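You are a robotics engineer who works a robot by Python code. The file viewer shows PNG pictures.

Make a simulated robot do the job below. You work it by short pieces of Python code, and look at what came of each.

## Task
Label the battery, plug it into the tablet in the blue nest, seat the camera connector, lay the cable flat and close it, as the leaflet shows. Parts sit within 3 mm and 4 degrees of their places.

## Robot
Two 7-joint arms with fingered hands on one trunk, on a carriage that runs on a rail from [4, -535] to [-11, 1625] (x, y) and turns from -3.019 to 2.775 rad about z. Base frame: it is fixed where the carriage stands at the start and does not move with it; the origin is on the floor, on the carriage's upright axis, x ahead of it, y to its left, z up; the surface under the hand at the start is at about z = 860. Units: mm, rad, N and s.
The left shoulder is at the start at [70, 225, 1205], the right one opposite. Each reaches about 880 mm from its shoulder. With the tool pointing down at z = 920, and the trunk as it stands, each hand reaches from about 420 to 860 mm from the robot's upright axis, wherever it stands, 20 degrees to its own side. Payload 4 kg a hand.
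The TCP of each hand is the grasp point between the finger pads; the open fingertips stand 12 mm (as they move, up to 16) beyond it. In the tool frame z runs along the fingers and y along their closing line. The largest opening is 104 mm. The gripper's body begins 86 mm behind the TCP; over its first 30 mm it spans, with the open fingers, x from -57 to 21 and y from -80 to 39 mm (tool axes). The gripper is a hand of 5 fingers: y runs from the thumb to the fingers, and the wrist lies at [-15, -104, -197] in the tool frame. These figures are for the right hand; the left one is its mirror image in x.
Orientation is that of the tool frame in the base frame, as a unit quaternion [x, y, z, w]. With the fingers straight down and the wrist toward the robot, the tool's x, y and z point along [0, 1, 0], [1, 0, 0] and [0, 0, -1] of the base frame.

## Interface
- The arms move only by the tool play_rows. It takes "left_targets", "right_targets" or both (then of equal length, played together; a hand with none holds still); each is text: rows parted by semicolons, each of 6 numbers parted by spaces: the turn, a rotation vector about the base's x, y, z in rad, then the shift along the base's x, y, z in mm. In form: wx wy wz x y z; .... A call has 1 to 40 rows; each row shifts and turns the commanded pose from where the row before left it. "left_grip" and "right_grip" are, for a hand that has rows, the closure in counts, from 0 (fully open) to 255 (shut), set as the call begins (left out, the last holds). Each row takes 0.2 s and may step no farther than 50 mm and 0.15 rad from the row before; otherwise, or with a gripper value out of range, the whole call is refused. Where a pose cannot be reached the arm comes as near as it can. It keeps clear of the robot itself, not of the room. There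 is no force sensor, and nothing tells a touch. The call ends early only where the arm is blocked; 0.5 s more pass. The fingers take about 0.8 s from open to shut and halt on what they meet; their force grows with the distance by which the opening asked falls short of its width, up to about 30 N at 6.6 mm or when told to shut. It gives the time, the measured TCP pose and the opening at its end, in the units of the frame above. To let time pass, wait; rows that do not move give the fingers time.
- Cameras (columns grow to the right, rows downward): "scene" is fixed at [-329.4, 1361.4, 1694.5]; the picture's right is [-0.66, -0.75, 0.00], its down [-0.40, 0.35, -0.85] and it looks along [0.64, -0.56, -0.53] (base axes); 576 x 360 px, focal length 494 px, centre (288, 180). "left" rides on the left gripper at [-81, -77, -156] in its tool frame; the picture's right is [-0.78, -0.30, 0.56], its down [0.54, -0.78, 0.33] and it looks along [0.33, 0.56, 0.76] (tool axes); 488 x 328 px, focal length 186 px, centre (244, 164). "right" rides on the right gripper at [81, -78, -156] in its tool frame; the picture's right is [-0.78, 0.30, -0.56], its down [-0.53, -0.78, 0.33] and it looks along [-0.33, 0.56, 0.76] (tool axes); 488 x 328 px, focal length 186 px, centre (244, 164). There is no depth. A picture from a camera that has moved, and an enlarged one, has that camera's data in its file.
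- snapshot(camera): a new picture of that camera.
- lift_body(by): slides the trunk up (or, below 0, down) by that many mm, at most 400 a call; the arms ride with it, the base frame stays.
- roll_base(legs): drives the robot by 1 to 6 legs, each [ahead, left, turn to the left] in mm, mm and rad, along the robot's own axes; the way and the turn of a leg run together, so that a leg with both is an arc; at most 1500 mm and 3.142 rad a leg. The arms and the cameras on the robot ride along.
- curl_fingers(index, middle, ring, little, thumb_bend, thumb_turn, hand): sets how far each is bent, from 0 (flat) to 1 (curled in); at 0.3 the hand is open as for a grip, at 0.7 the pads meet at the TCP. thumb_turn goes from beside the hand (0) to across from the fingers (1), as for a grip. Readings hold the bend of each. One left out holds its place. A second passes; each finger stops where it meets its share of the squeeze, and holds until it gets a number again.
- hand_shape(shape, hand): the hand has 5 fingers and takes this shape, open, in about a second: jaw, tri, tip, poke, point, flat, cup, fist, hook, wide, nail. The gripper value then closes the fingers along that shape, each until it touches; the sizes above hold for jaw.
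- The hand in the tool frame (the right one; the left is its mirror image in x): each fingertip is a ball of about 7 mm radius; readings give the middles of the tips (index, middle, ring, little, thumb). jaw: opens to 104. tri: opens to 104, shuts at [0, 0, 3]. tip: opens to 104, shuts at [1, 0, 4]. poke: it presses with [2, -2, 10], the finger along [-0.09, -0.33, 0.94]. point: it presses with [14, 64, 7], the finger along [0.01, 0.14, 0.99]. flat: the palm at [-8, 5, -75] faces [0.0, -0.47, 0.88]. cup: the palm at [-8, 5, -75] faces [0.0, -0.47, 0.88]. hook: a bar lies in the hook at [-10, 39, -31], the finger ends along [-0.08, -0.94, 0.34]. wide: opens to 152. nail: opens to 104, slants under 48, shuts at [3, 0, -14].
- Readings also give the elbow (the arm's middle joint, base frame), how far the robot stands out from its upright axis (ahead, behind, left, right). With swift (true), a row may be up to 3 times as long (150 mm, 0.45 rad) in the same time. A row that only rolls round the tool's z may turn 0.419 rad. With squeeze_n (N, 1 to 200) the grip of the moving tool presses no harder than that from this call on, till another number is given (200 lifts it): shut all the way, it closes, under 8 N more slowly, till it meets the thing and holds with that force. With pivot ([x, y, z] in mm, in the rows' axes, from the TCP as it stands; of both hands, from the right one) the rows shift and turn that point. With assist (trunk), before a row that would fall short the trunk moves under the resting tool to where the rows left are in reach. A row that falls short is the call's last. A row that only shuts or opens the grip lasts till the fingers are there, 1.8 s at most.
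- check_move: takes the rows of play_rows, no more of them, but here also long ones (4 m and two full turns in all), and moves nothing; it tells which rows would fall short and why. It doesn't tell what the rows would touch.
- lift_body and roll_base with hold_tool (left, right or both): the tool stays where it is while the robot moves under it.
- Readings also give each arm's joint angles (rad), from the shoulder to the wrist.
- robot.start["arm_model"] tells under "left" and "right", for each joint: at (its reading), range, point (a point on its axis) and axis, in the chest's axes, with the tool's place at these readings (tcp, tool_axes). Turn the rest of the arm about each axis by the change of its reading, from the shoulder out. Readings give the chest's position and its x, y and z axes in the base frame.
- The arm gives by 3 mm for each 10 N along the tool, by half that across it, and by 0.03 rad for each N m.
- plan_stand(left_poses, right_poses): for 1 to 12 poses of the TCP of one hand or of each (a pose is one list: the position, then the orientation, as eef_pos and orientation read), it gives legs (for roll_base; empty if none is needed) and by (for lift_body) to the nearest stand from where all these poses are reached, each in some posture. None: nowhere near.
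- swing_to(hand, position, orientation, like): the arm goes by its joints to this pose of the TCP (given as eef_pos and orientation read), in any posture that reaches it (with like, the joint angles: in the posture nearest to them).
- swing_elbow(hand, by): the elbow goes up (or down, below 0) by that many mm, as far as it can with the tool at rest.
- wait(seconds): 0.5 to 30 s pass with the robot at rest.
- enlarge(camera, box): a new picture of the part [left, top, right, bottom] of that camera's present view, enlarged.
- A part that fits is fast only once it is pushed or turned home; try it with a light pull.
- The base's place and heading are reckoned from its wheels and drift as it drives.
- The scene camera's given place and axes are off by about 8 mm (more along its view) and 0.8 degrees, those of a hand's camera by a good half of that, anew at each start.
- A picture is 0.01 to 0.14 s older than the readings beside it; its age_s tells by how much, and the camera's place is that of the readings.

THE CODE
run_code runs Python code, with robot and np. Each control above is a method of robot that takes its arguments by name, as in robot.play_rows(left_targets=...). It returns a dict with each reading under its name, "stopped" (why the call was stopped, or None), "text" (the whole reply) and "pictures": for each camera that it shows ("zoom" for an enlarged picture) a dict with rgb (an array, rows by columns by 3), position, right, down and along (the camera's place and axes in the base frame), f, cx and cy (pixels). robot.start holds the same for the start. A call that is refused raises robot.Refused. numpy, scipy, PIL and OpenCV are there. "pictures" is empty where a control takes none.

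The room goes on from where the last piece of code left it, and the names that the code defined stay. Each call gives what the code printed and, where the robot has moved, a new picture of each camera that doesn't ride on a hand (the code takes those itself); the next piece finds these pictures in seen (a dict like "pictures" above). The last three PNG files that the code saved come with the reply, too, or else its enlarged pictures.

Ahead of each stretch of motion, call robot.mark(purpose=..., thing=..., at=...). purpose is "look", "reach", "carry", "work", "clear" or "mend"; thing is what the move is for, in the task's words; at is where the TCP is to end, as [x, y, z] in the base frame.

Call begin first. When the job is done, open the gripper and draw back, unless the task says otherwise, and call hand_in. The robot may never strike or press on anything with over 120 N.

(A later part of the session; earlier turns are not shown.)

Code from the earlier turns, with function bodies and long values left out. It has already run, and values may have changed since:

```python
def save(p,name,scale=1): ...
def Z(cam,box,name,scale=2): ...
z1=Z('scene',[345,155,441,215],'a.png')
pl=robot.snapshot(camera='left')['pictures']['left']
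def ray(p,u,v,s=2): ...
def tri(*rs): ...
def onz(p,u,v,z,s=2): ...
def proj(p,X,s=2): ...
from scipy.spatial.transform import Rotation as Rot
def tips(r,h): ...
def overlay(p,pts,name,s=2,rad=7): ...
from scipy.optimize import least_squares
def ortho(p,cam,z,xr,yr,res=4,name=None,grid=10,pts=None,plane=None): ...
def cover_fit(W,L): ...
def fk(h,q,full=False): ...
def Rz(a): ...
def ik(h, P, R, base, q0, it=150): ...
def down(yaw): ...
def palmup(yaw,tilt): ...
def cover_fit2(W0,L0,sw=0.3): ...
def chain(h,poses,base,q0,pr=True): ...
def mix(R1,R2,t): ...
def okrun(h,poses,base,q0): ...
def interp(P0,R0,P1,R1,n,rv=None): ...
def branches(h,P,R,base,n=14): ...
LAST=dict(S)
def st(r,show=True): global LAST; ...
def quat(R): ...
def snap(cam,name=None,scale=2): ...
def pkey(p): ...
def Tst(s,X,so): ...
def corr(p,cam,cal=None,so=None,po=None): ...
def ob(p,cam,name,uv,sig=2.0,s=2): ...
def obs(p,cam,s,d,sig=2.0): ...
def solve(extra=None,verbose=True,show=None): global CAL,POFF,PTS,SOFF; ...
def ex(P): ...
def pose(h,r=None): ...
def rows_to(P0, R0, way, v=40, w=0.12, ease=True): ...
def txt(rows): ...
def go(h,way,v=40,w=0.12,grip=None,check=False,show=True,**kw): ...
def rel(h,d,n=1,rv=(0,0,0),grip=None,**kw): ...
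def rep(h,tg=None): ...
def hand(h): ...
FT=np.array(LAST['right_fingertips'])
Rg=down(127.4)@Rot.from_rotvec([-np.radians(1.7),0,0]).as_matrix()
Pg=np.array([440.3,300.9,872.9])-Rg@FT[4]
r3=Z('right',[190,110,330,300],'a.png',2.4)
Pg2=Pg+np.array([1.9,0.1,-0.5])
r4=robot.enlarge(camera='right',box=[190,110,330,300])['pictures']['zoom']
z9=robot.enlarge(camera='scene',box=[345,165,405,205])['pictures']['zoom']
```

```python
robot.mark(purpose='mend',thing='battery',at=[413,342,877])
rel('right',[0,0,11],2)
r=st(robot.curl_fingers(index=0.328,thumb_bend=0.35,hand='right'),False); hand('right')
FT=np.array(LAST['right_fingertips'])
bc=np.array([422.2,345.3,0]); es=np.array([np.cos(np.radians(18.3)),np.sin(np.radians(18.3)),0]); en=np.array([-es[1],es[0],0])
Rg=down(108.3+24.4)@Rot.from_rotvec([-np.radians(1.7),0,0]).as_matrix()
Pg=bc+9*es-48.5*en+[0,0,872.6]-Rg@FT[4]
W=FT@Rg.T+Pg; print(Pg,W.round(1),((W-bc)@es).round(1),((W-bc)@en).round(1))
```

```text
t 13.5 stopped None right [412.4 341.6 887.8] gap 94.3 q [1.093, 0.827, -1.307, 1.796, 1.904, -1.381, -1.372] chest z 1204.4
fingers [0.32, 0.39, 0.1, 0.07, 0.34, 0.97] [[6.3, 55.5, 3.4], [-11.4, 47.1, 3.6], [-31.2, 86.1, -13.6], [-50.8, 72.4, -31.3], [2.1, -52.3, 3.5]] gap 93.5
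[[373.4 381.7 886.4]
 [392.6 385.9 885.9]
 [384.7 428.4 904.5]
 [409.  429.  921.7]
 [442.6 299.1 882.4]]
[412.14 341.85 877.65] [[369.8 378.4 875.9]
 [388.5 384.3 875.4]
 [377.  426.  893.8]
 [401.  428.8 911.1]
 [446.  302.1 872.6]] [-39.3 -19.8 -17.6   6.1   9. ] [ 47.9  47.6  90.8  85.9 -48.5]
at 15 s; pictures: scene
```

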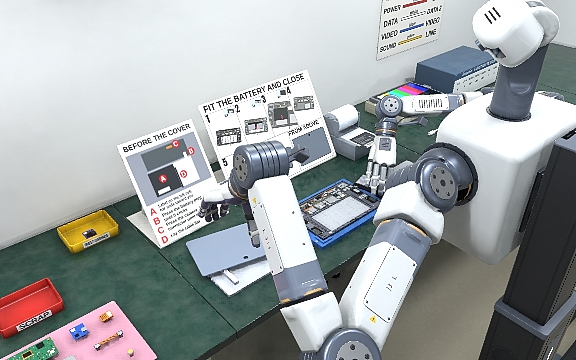

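```python
robot.mark(purpose='reach',thing='battery',at=[412,342,877])
Rg=down(108.3+24.4)@Rot.from_rotvec([-np.radians(1.0),0,0]).as_matrix()
Pg=bc+9.5*es-48.0*en+[0,0,872.8]-Rg@FT[4]
go('right',[(Pg+[0,0,9],Rg),(Pg+[0,0,1.5],Rg)],v=5,w=0.06); hand('right')
W=tips(LAST,'right'); print(((W-bc)@es).round(1),((W-bc)@en).round(1))
r4=robot.enlarge(camera='right',box=[190,130,300,280])['pictures']['zoom']; overlay(corr(r4,'right'),tips(LAST,'right'),'a.png',2.4)
z9=robot.enlarge(camera='scene',box=[345,165,405,205])['pictures']['zoom']; overlay(corr(z9,'scene'),tips(LAST,'right'),'b.png')
```

```text
t 16.4 stopped None right [411.5 341.6 878.8] gap 94.1 q [1.093, 0.796, -1.321, 1.772, 1.885, -1.424, -1.431] chest z 1204.5
   err [-0.91 -0.92  0.09] [-0.26  0.   -0.24]
fingers [0.32, 0.39, 0.1, 0.07, 0.33, 0.97] [[6.3, 55.5, 3.4], [-11.4, 47.1, 3.6], [-31.2, 86.1, -13.6], [-50.8, 72.4, -31.3], [2.2, -52.9, 2.5]] gap 94.1
[[369.4 378.3 876.2]
 [388.1 384.1 875.8]
 [376.6 426.1 893.5]
 [400.5 429.  911. ]
 [445.6 301.1 875.6]]
[-39.8 -20.2 -18.    5.7   8.3] [ 47.9  47.5  91.   86.3 -49.3]
0 624.8 116.5 31.7
1 674.1 189.6 31.5
2 823.6 82.8 29.5
3 933.3 145.9 31.5
4 455.9 629.2 43.6
0 814.9 590.4 43.4
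1 701.5 555.5 43.1
2 595.0 594.5 44.4
3 477.2 445.6 44.2
4 758.8 231.0 40.8
at 16 s; pictures: scene, a.png, b.png
```

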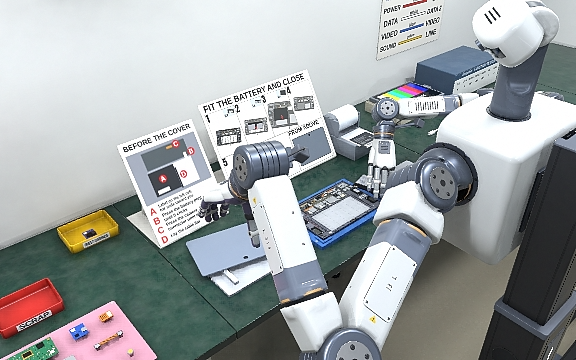

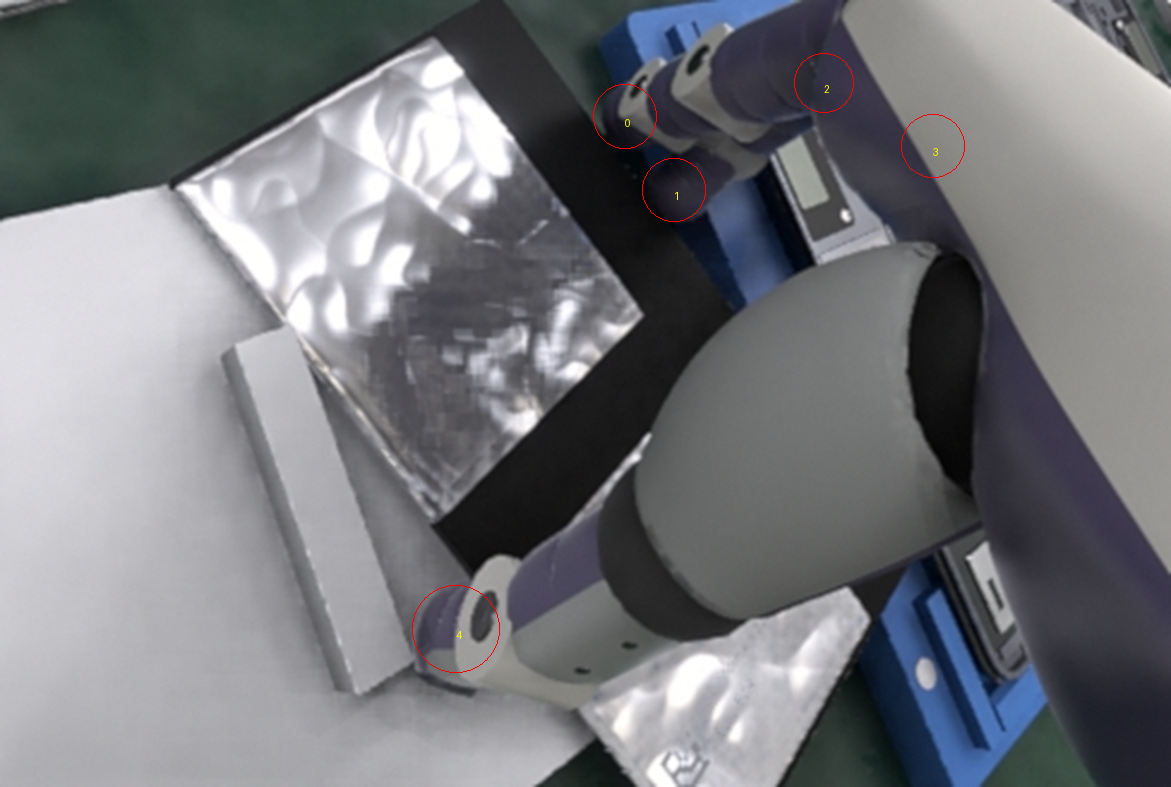

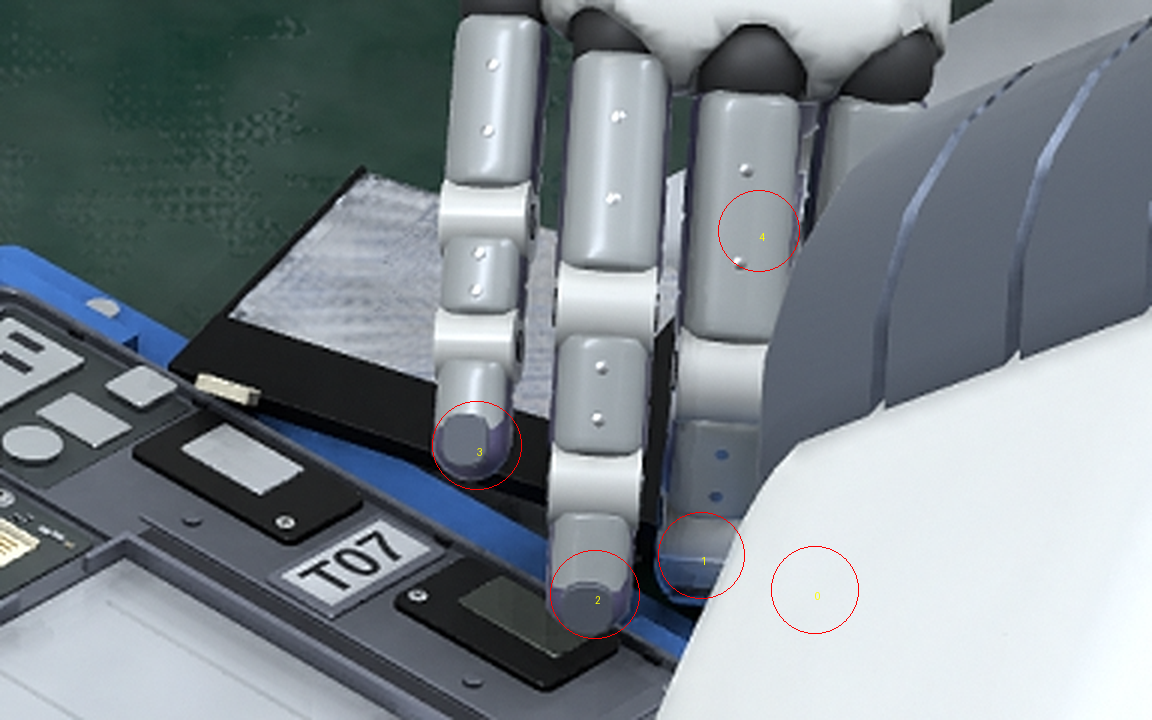

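```python
P0,_=pose('right')
rel('right',[0.6,0.8,-3.6],2); print(pose('right')[0]-P0); hand('right')
r=st(robot.curl_fingers(index=0.37,middle=0.5,thumb_bend=0.48,hand='right'),False); rep('right'); hand('right')
W=tips(LAST,'right'); print(((W-bc)@es).round(1),((W-bc)@en).round(1))
r5=robot.enlarge(camera='right',box=[190,130,300,280])['pictures']['zoom']; overlay(corr(r5,'right'),tips(LAST,'right'),'a.png',2.4)
z9=Z('scene',[345,165,405,205],'b.png')
```

```text
t 17.3 stopped None right [412.1 342.8 876.4] gap 99.6 q [1.089, 0.792, -1.325, 1.765, 1.88, -1.421, -1.435] chest z 1204.4
[ 0.6  1.2 -2.4]
fingers [0.32, 0.39, 0.1, 0.07, 0.35, 0.97] [[6.3, 55.5, 3.4], [-11.4, 47.1, 3.6], [-31.2, 86.1, -13.6], [-50.8, 72.4, -31.3], [0.9, -57.9, 2.4]] gap 99.6
[[370.  379.6 873.8]
 [388.8 385.3 873.4]
 [377.3 427.3 891.1]
 [401.3 430.3 908.6]
 [450.4 299.4 873.2]]
t 18.7 stopped None right [413.2 343.4 876. ] gap 97.3 q [1.089, 0.791, -1.323, 1.765, 1.88, -1.419, -1.435] chest z 1204.5
fingers [0.33, 0.45, 0.1, 0.07, 0.38, 0.97] [[6.0, 56.2, 2.9], [-12.3, 40.2, 3.6], [-31.2, 86.1, -13.6], [-50.8, 72.4, -31.3], [2.9, -55.8, 0.0]] gap 97.3
[[371.  381.1 874.2]
 [395.3 381.5 873.2]
 [378.8 428.  891.3]
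 [402.8 430.7 908.7]
 [448.4 300.1 874.9]]
[-37.3 -14.1 -15.2   8.4  10.7] [ 50.1  42.8  92.1  87.2 -51.2]
0 636.4 114.8 31.7
1 677.2 217.4 32.1
2 832.2 83.8 29.6
3 942.3 147.6 31.6
4 460.4 647.7 44.6
at 19 s; pictures: scene, a.png, b.png
```

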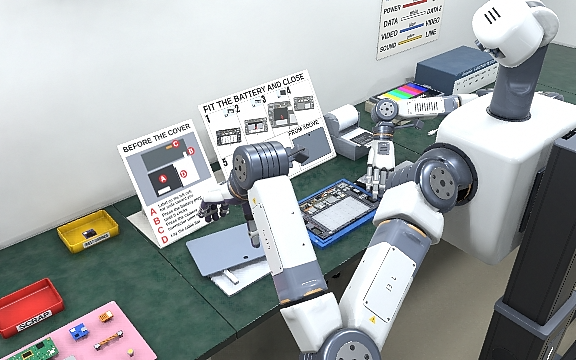

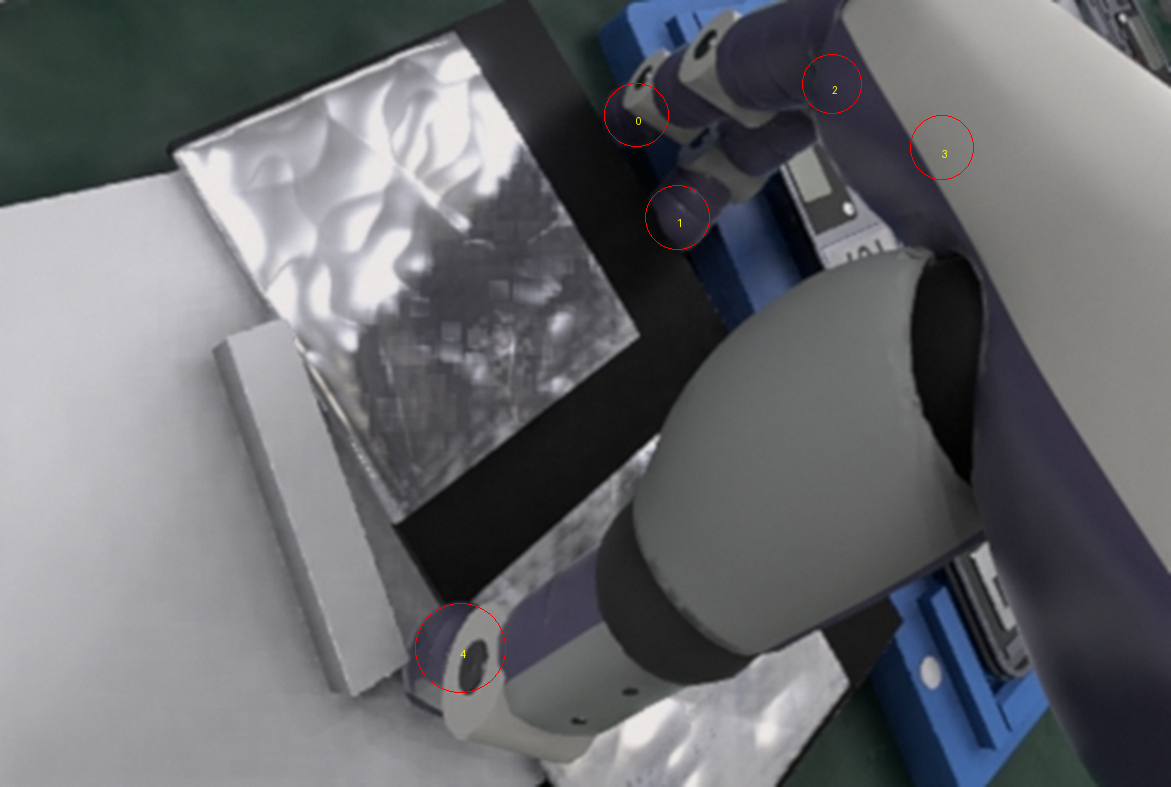

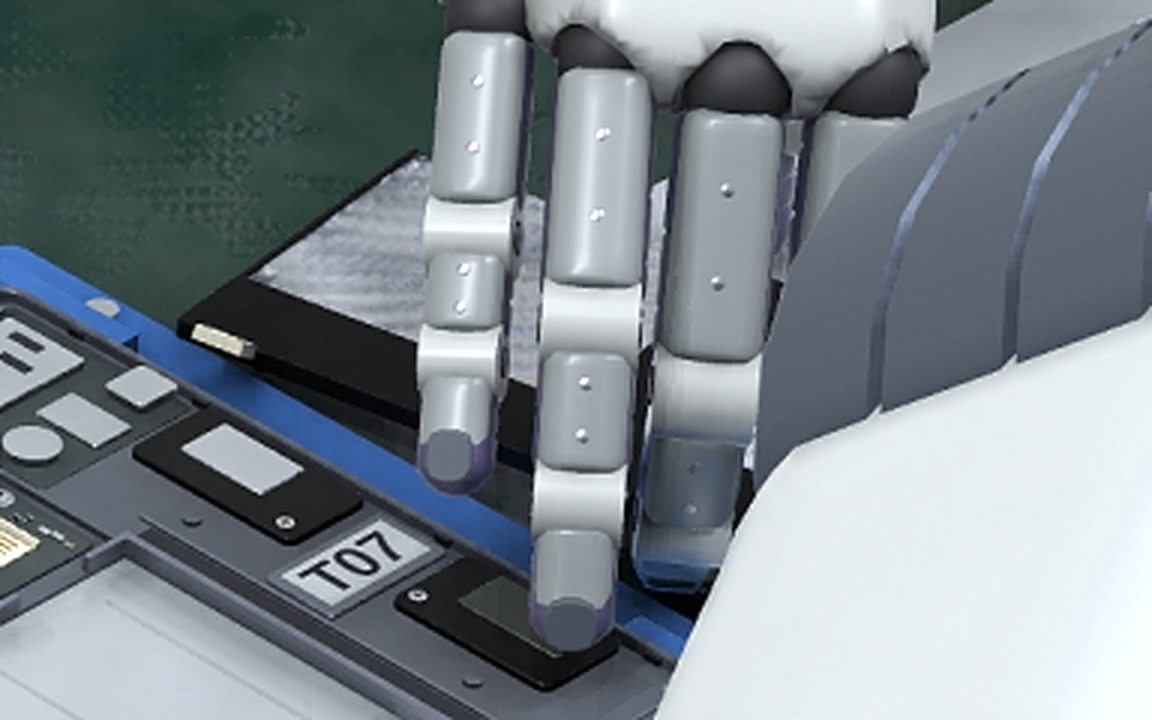

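```python
BM={'BL':(77.7,40,0),'BR':(-77.7,40,0),'TR':(-77.7,-40,0),'TL':(77.7,-40,0),'T1':(8.7,-40,0),'T2':(-8.7,-40,0),'T3':(8.7,20.6,0),'T4':(-8.7,20.6,0),'CL':(76.3,20.6,0),'CR':(-76.3,20.6,0)}
def fit(model,ob_,x0,pr=True,prior=None):
    def f(x):
        R=Rot.from_rotvec(x[3:]).as_matrix()@x0[1]; res=[]
        for q,s,d in ob_:
            for n,uv in d.items(): res+=list((proj(q,x[:3]+R@np.array(model[n],float),s)-uv)/2)
        if prior: res+=list(prior(x[:3],R))
        return res
    s=least_squares(f,np.r_[x0[0],0,0,0],loss='soft_l1'); R=Rot.from_rotvec(s.x[3:]).as_matrix()@x0[1]
    if pr: print('c',s.x[:3],'ypr',Rot.from_matrix(R).as_euler('ZYX',degrees=True),'res px',(2*s.fun).round(0))
    return s.x[:3],R
B0=fit(BM,[(corr(r4,'right'),2.4,{'TR':(168,186),'T4':(644,315),'T2':(436,525),'CL':(872,622),'CR':(434,37)})],([422,345,872],Rz(0.32)))
B1=fit(BM,[(corr(r5,'right'),2.4,{'TR':(168,150),'T4':(640,335),'T2':(397,524),'BL':(903,622),'CL':(851,686),'CR':(455,32)}),(corr(z9,'scene'),2,{'TL':(417,150),'BL':(180,320),'CL':(252,279)})],([422,345,872],Rz(0.32)))
for n in ['BL','BR','TR','TL']: print(n,B1[0]+B1[1]@BM[n])
print((tips(LAST,'right')-B1[0])@B1[1])
rz=Z('right',[225,235,265,262],'a.png',2)
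rz=Z('right',[240,135,285,185],'b.png',2)
```

```text
c [424.02 343.87 876.8 ] ypr [19.77  0.85 -0.27] res px [ 1.  1. -8. -8.  0.  0.  0.  2.  0. -1.]
c [426.15 338.67 874.58] ypr [13.13  2.39  4.41] res px [ -2.   1.  -3. -10.  -5.  -3.  -1.   2.  -0.  -0.   6.  -4. -11.  -3.  -1.  -0.  -9.   0.]
BL [492.82 395.18 874.41]
BR [341.61 359.9  880.89]
TR [359.48 282.17 874.74]
TL [510.69 317.45 868.27]
[[-43.97  53.52  -6.33]
 [-20.2   48.41  -5.98]
 [-26.45  98.65   8.03]
 [ -3.23  97.29  26.59]
 [ 12.91 -42.48   4.15]]
at 19 s; pictures: a.png, b.png
```

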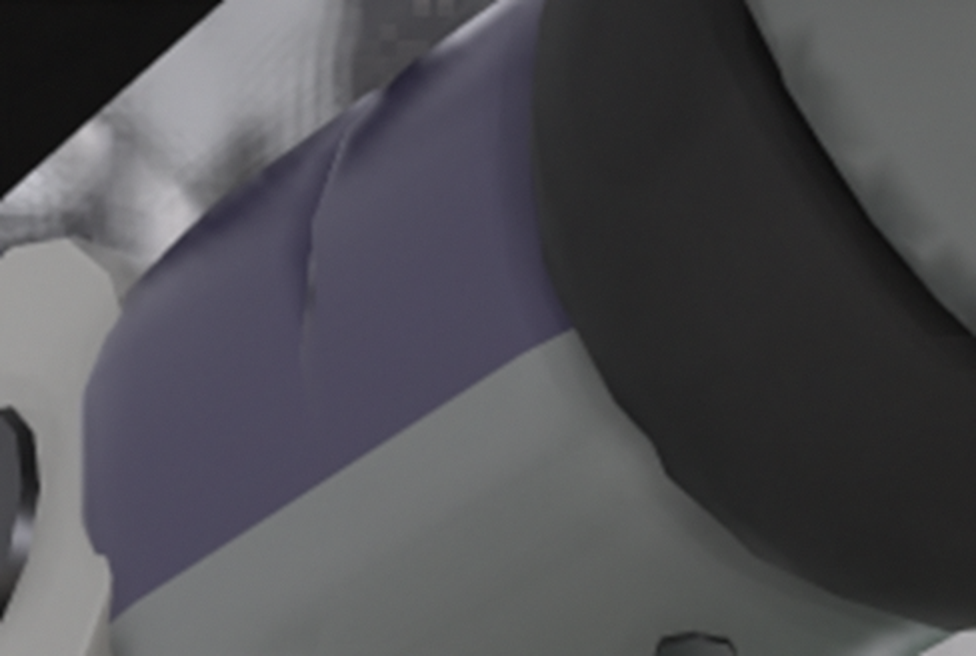

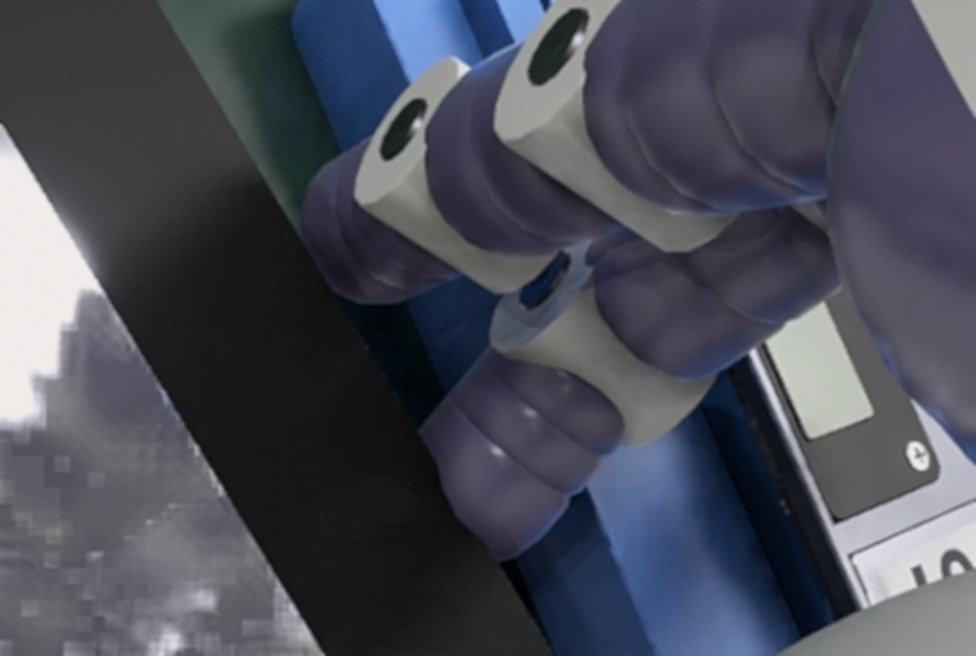

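```python
BM.update({'T1':(12.8,-40,0),'T2':(-4.6,-40,0),'T3':(12.6,20.3,0),'T4':(-4.6,20.3,0),'CL':(76.3,20.3,0),'CR':(-76.3,20.3,0)})
B0=fit(BM,[(corr(r4,'right'),2.4,{'TR':(168,186),'T4':(644,315),'T2':(436,525),'CL':(872,622),'CR':(434,37)})],([422,345,872],Rz(0.32)))
B1=fit(BM,[(corr(r5,'right'),2.4,{'TR':(168,150),'T4':(640,335),'T2':(397,524),'BL':(903,622),'CL':(851,686),'CR':(455,32)}),(corr(z9,'scene'),2,{'TL':(417,150),'BL':(180,320),'CL':(252,279)})],([422,345,872],Rz(0.32)))
for n in ['BL','BR','TR','TL']: print(n,B1[0]+B1[1]@BM[n])
print((tips(LAST,'right')-B1[0])@B1[1])
def gam(p,name,s=2,g=0.55):
    q=dict(p); q['rgb']=255*(np.asarray(p['rgb'])/255.)**g; save(q,name,s)
rz=robot.enlarge(camera='right',box=[190,215,260,275])['pictures']['zoom']; gam(rz,'a.png',2.2,0.7)
gam(r5,'b.png',2.4); gam(z9,'c.png',2)
```

```text
c [422.12 345.73 872.77] ypr [18.44 -1.27  4.54] res px [ 1. -1.  0.  2. -1.  1.  1. -2. -0.  0.]
c [424.36 340.08 871.39] ypr [11.84 -0.25  4.76] res px [ 1. -3. -1.  2.  1.  1. -1. -0. -2. -3. -1.  1. -1.  1.  2. -2. -3. -1.]
BL [492.21 395.03 875.05]
BR [340.12 363.16 874.37]
TR [356.5  285.13 867.73]
TL [508.59 317.01 868.42]
[[-43.75  51.17  -1.24]
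 [-19.9   46.51  -1.99]
 [-26.43  96.72  12.  ]
 [ -2.33  95.91  29.43]
 [ 15.38 -43.68   7.09]]
at 19 s; pictures: a.png, b.png, c.png
```

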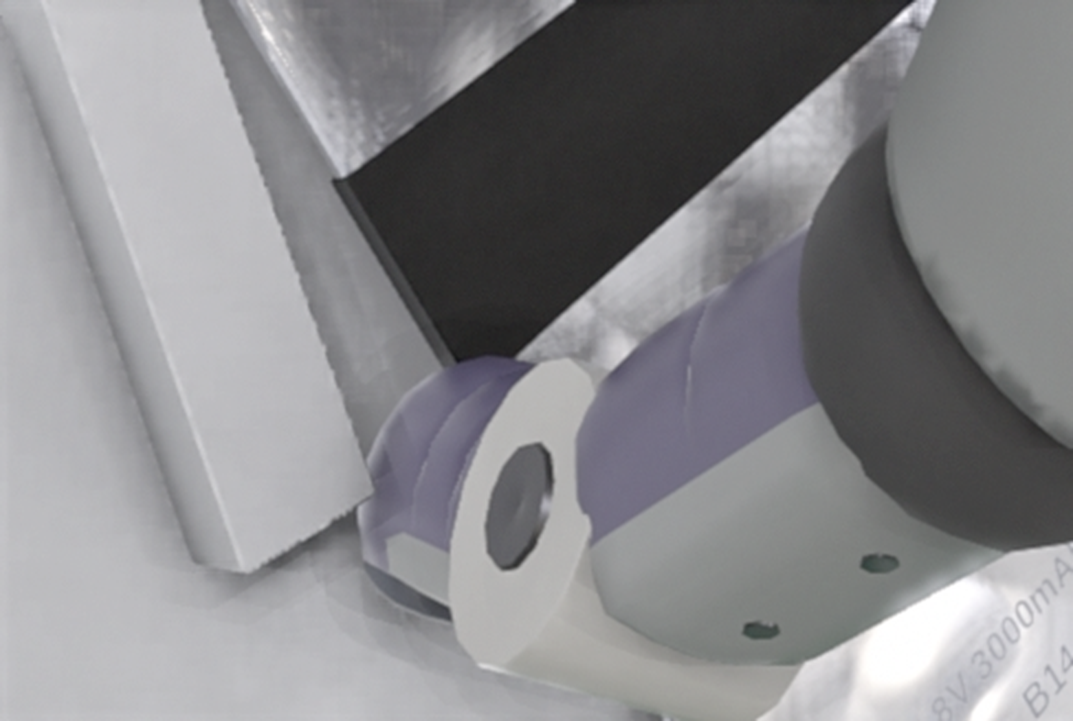

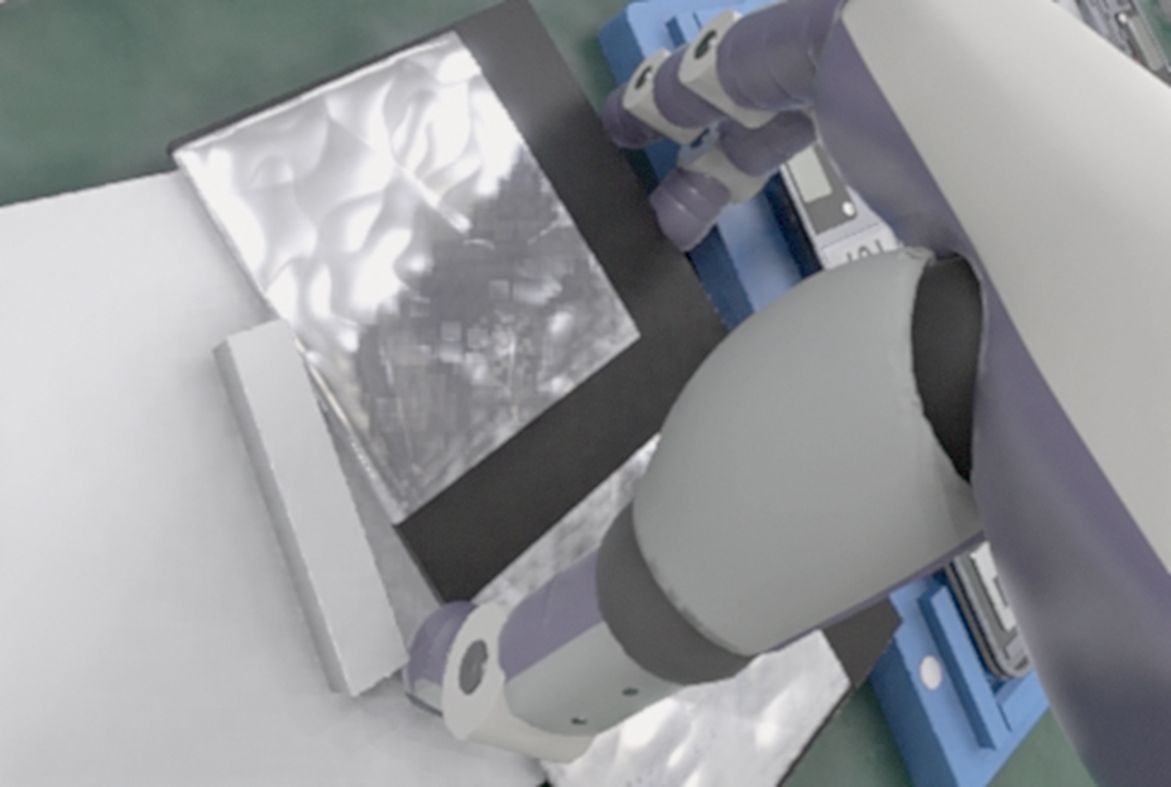

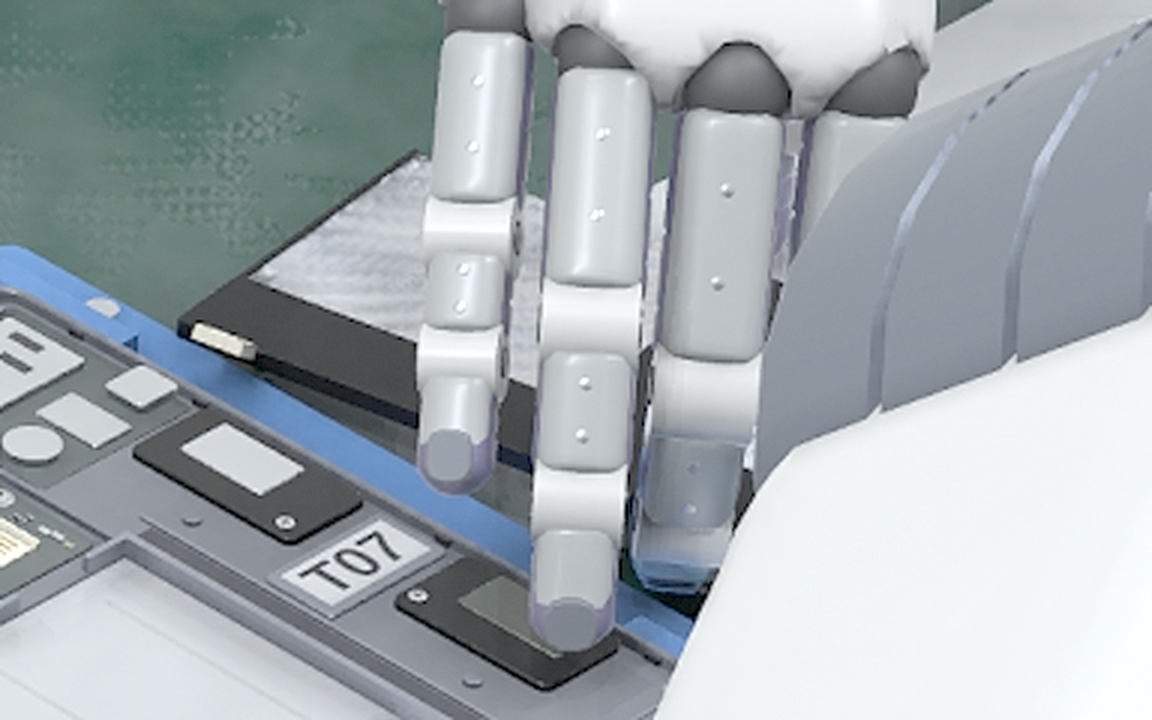

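```python
ortho(z1,'scene',865.3,(320,500),(130,400),4,'a.png');
ortho(pl,'left',865.3,(260,520),(100,400),3.5,'b.png');
qs=corr(z1,'scene')
for n,uv in [('bar2 far-left top',(716,142)),('bar2 far-right top',(740,130)),('bar2 near-right top',(913,215)),('bar2 near-left',(889,229)),('bar1 far-left',(499,264)),('bar1 far-right',(522,252)),('bar1 nr',(697,342)),('bar1 nl',(671,355))]: print(n,onz(qs,*uv,873.3))
z10=robot.enlarge(camera='scene',box=[350,172,390,197])['pictures']['zoom']; gam(z10,'c.png',2,0.4)
```

```text
bar2 far-left top [449.16 200.39 873.3 ]
bar2 far-right top [448.83 190.61 873.3 ]
bar2 near-right top [392.39 190.82 873.3 ]
bar2 near-left [392.3  201.19 873.3 ]
bar1 far-left [447.91 291.14 873.3 ]
bar1 far-right [447.74 282.15 873.3 ]
bar1 nr [391.3  281.81 873.3 ]
bar1 nl [391.84 291.53 873.3 ]
at 19 s; pictures: a.png, b.png, c.png
```

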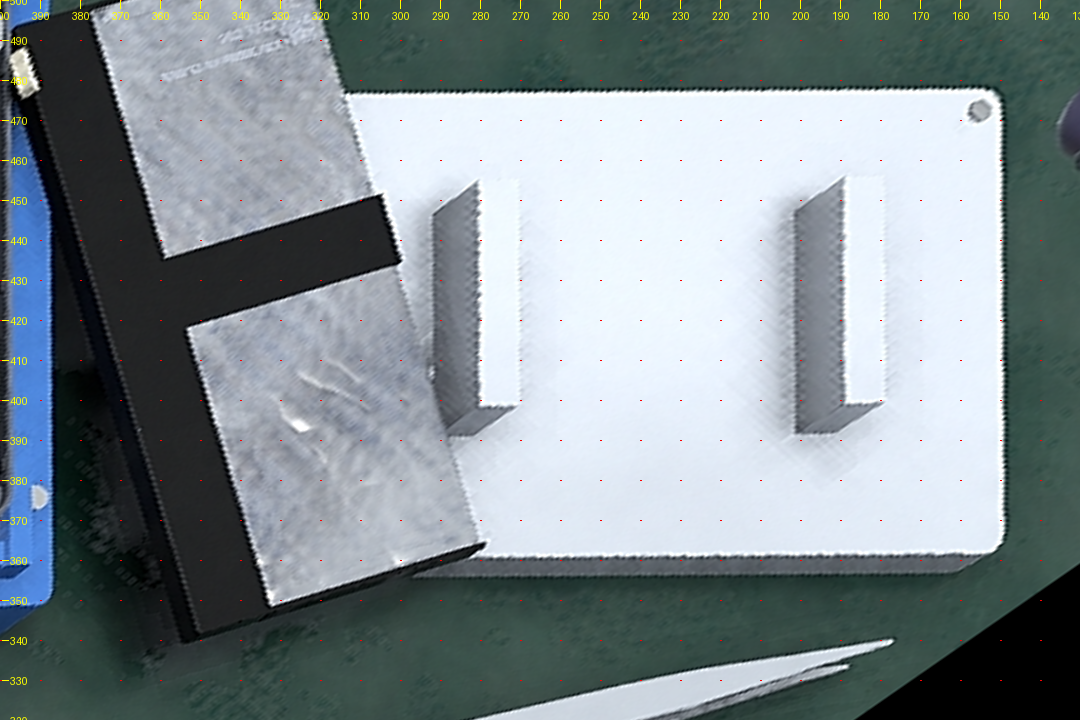

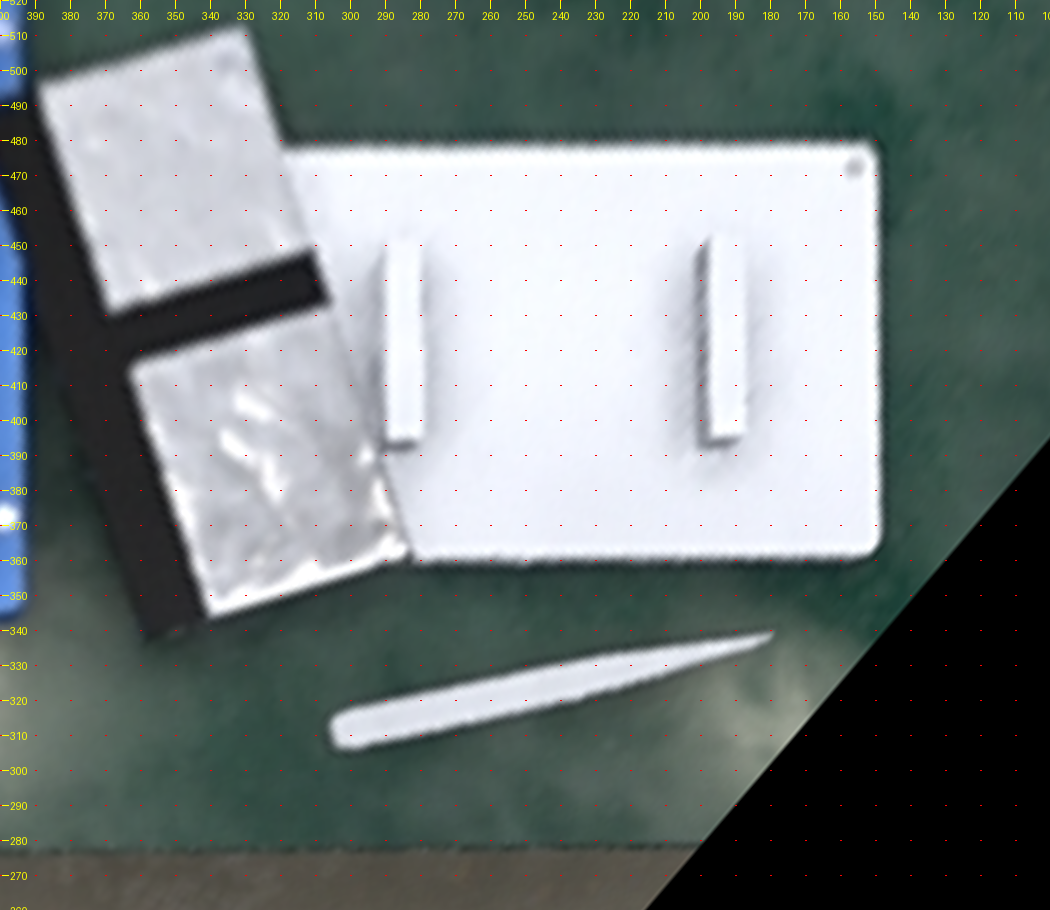

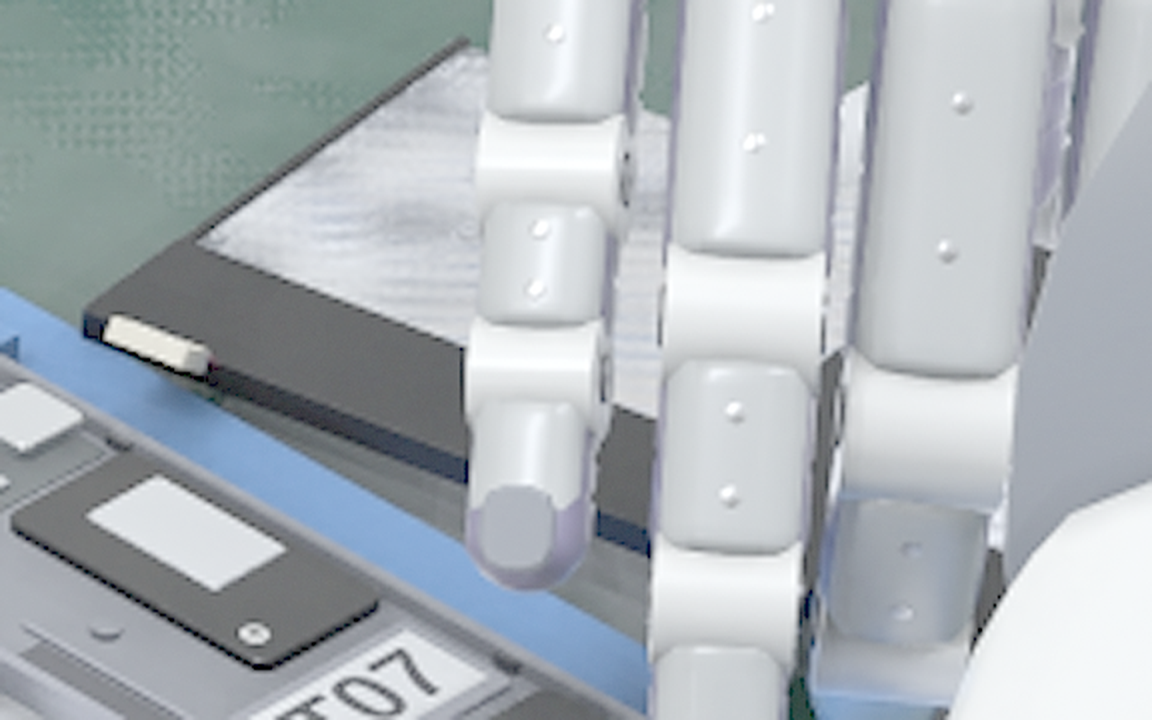

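```python
robot.mark(purpose='mend',thing='battery',at=[425,280,900])
r=st(robot.curl_fingers(index=0.36,middle=0.37,thumb_bend=0.35,hand='right'),False)
P,R=pose('right')
go('right',[(P+[0,0,18],R)],v=12); hand('right')
r6=Z('right',[190,120,310,290],'a.png',2.4); z11=Z('scene',[345,165,405,205],'b.png')
```

```text
t 21.0 stopped None right [412.8 342.5 891.9] gap 93.2 q [1.117, 0.798, -1.323, 1.778, 1.902, -1.431, -1.415] chest z 1206.2
   err [ 0.7  0.3 -1.7] [0. 0. 0.]
fingers [0.37, 0.37, 0.1, 0.07, 0.18, 0.97] [[5.9, 49.0, 4.7], [-12.2, 49.5, 4.1], [-31.2, 86.1, -13.6], [-50.8, 72.4, -31.3], [0.1, -60.7, 1.5]] gap 93.2
[[375.4 374.8 888.1]
 [388.4 387.4 888.7]
 [378.1 427.  907. ]
 [402.1 429.9 924.4]
 [453.6 297.6 889.3]]
at 21 s; pictures: scene, a.png, b.png
```

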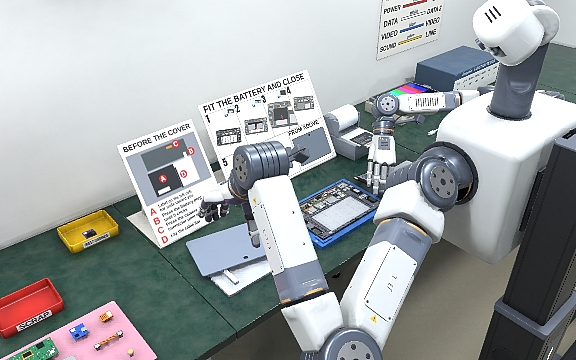

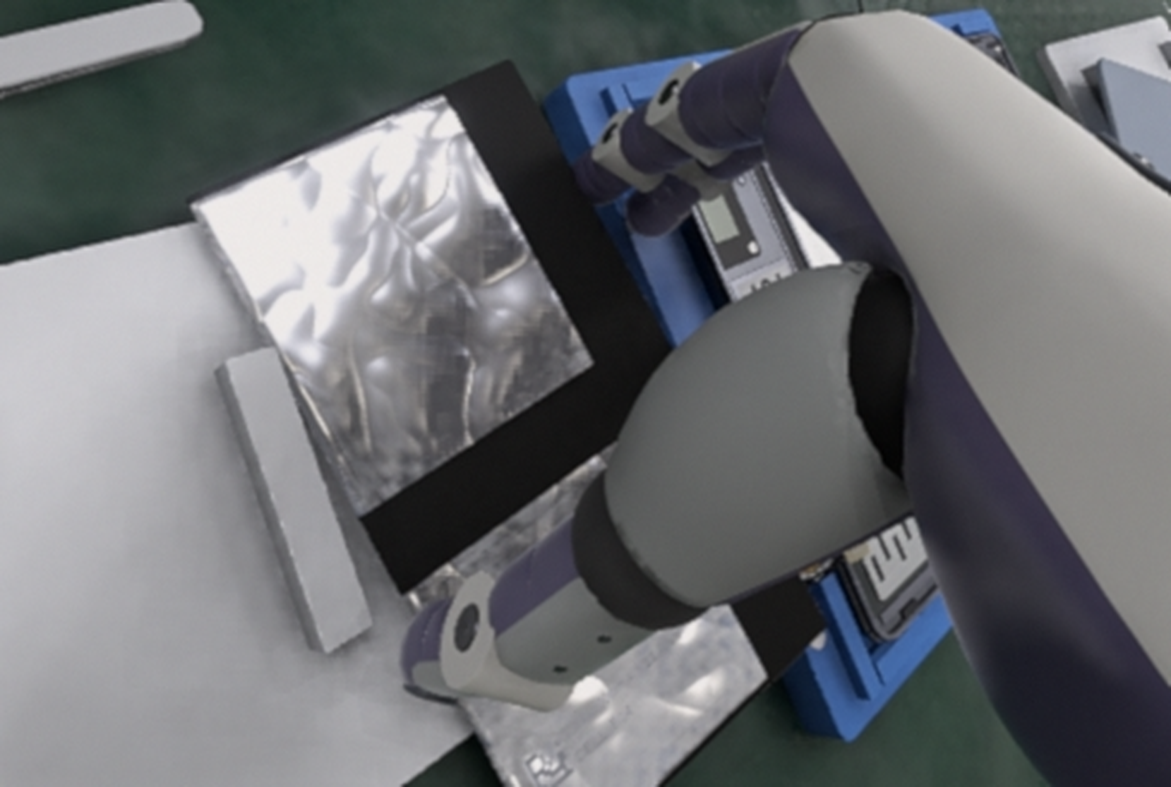

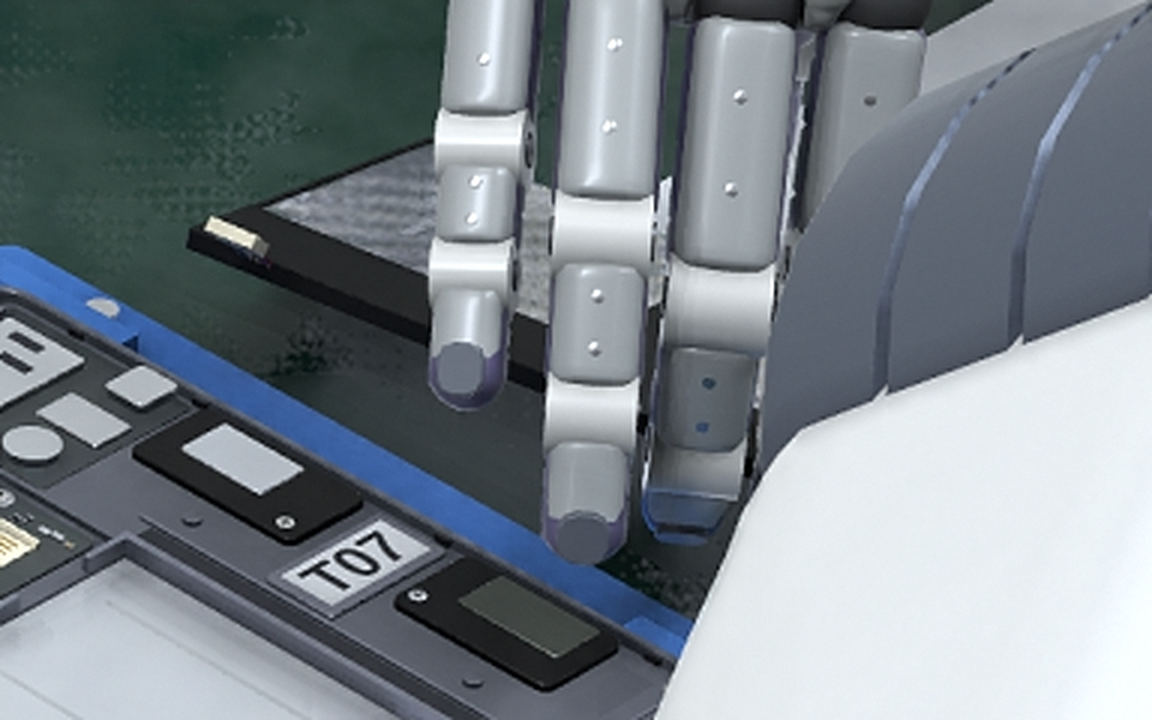

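```python
B2=fit(BM,[(corr(r6,'right'),2.4,{'TR':(187,197),'BR':(510,58),'T4':(594,363),'T2':(359,517),'T1':(402,596),'BL':(828,626),'CL':(767,678),'CR':(443,95)}),(corr(z11,'scene'),2,{'BL':(190,230),'CL':(266,209)})],([422,345,872],Rz(0.32)))
for n in ['BL','BR','TR','TL']: print(n,B2[0]+B2[1]@BM[n])
print((tips(LAST,'right')-B2[0])@B2[1])
rz=robot.enlarge(camera='right',box=[235,125,295,185])['pictures']['zoom']; gam(rz,'a.png',2.2,0.6)
rz=robot.enlarge(camera='right',box=[185,200,265,280])['pictures']['zoom']; gam(rz,'b.png',2.2,0.8)
```

```text
c [426.16 337.15 879.14] ypr [ 9.52  0.56 13.94] res px [ 0.  1. -0.  1. -1.  2.  2.  1.  1. -1. -4. -0. -2. -2.  1. -1.  7. -1. -2. -1.]
BL [496.46 388.31 888.02]
BR [343.21 362.6  889.53]
TR [355.87 285.99 870.26]
TL [509.12 311.7  868.76]
[[-43.93  46.27  -2.66]
 [-28.98  56.34  -4.45]
 [-32.76 100.36   3.45]
 [ -8.81 103.49  20.82]
 [ 20.36 -39.8   20.52]]
at 21 s; pictures: a.png, b.png
```

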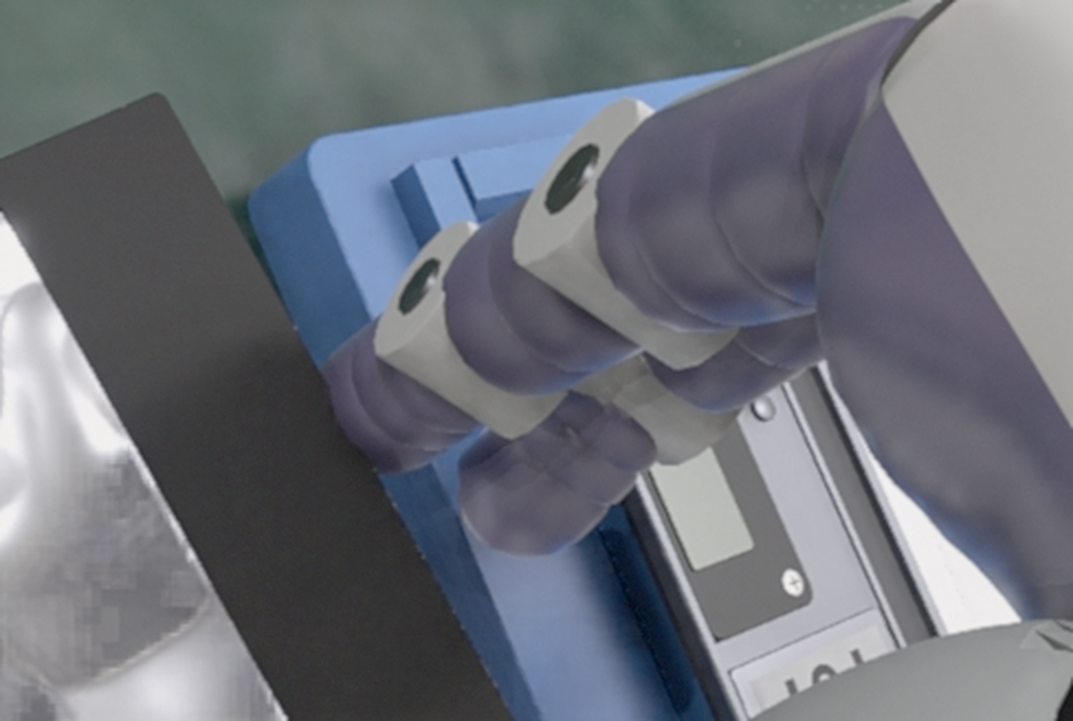

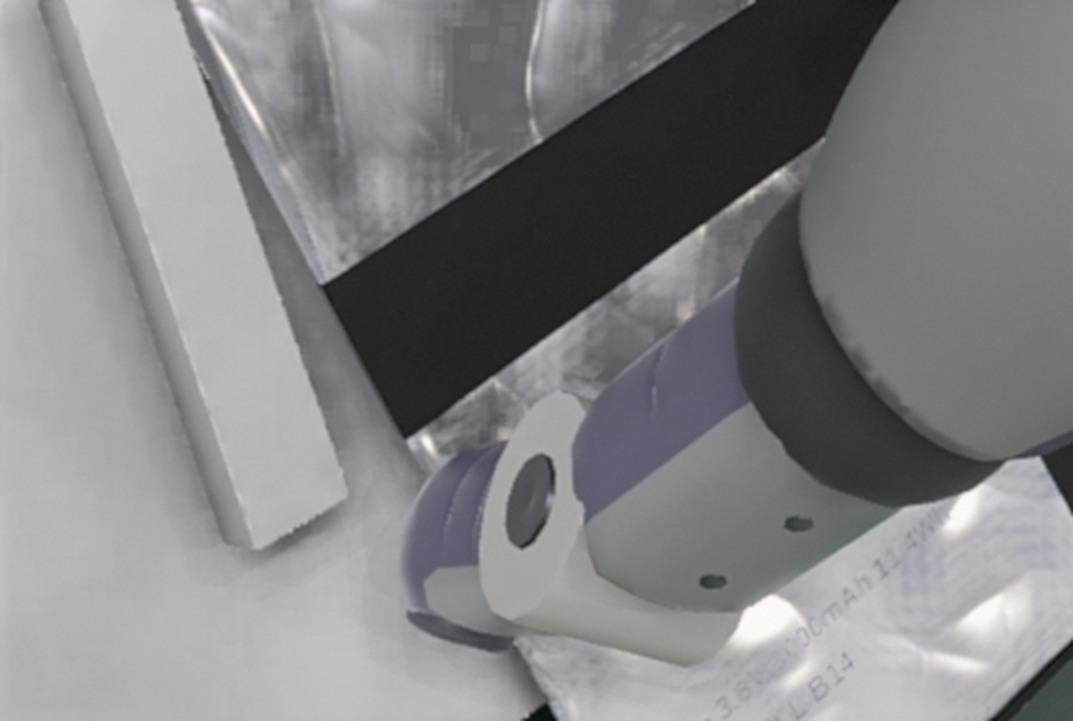

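```python
P,R=pose('right')
en2=np.array([-np.sin(np.radians(10)),np.cos(np.radians(10)),0])
# lower, turning the middle finger away from the nest (pivot at the index tip)
I0=tips(LAST,'right')[0]; FT=np.array(LAST['right_fingertips'])
Rn=down(118)@Rot.from_rotvec([np.radians(3.5),0,0]).as_matrix()
Pn=I0+[0,0,-11.5]+2.0*en2-Rn@FT[0]
print((FT@Rn.T+Pn).round(1))
go('right',[(Pn,Rn)],v=5,w=0.06); hand('right')
r=st(robot.curl_fingers(index=0.31,middle=0.33,hand='right'),False); hand('right')
r7=Z('right',[180,120,310,300],'a.png',2.4); z12=Z('scene',[345,165,405,205],'b.png')
```

```text
[[375.  376.8 876.6]
 [390.8 385.8 877.2]
 [389.9 427.9 892.6]
 [413.1 426.  911.1]
 [431.5 283.  886.5]]
t 22.5 stopped None right [404.1 336.3 886.1] gap 91.6 q [1.091, 0.888, -1.328, 1.927, 1.77, -1.274, -1.147] chest z 1206.2
   err [ 1.02 -0.32  1.79] [ 0.   -0.19  0.13]
fingers [0.36, 0.37, 0.1, 0.07, 0.33, 0.97] [[5.9, 51.4, 4.7], [-12.6, 50.5, 3.9], [-31.2, 86.1, -13.6], [-50.8, 72.4, -31.3], [1.0, -54.4, 3.1]] gap 91.6
[[374.9 378.5 878.2]
 [391.6 386.5 879.1]
 [390.7 427.5 894.4]
 [413.8 425.7 913. ]
 [428.9 287.8 886.4]]
fingers [0.33, 0.33, 0.1, 0.07, 0.33, 0.97] [[6.2, 53.2, 3.9], [-11.2, 55.5, 5.1], [-31.2, 86.1, -13.6], [-50.8, 72.4, -31.3], [1.0, -54.4, 3.1]] gap 94.1
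[[374.  379.8 879.1]
 [388.3 390.  877.8]
 [391.  427.3 894.6]
 [414.1 425.5 913.2]
 [429.2 287.6 886.6]]
at 23 s; pictures: scene, a.png, b.png
```

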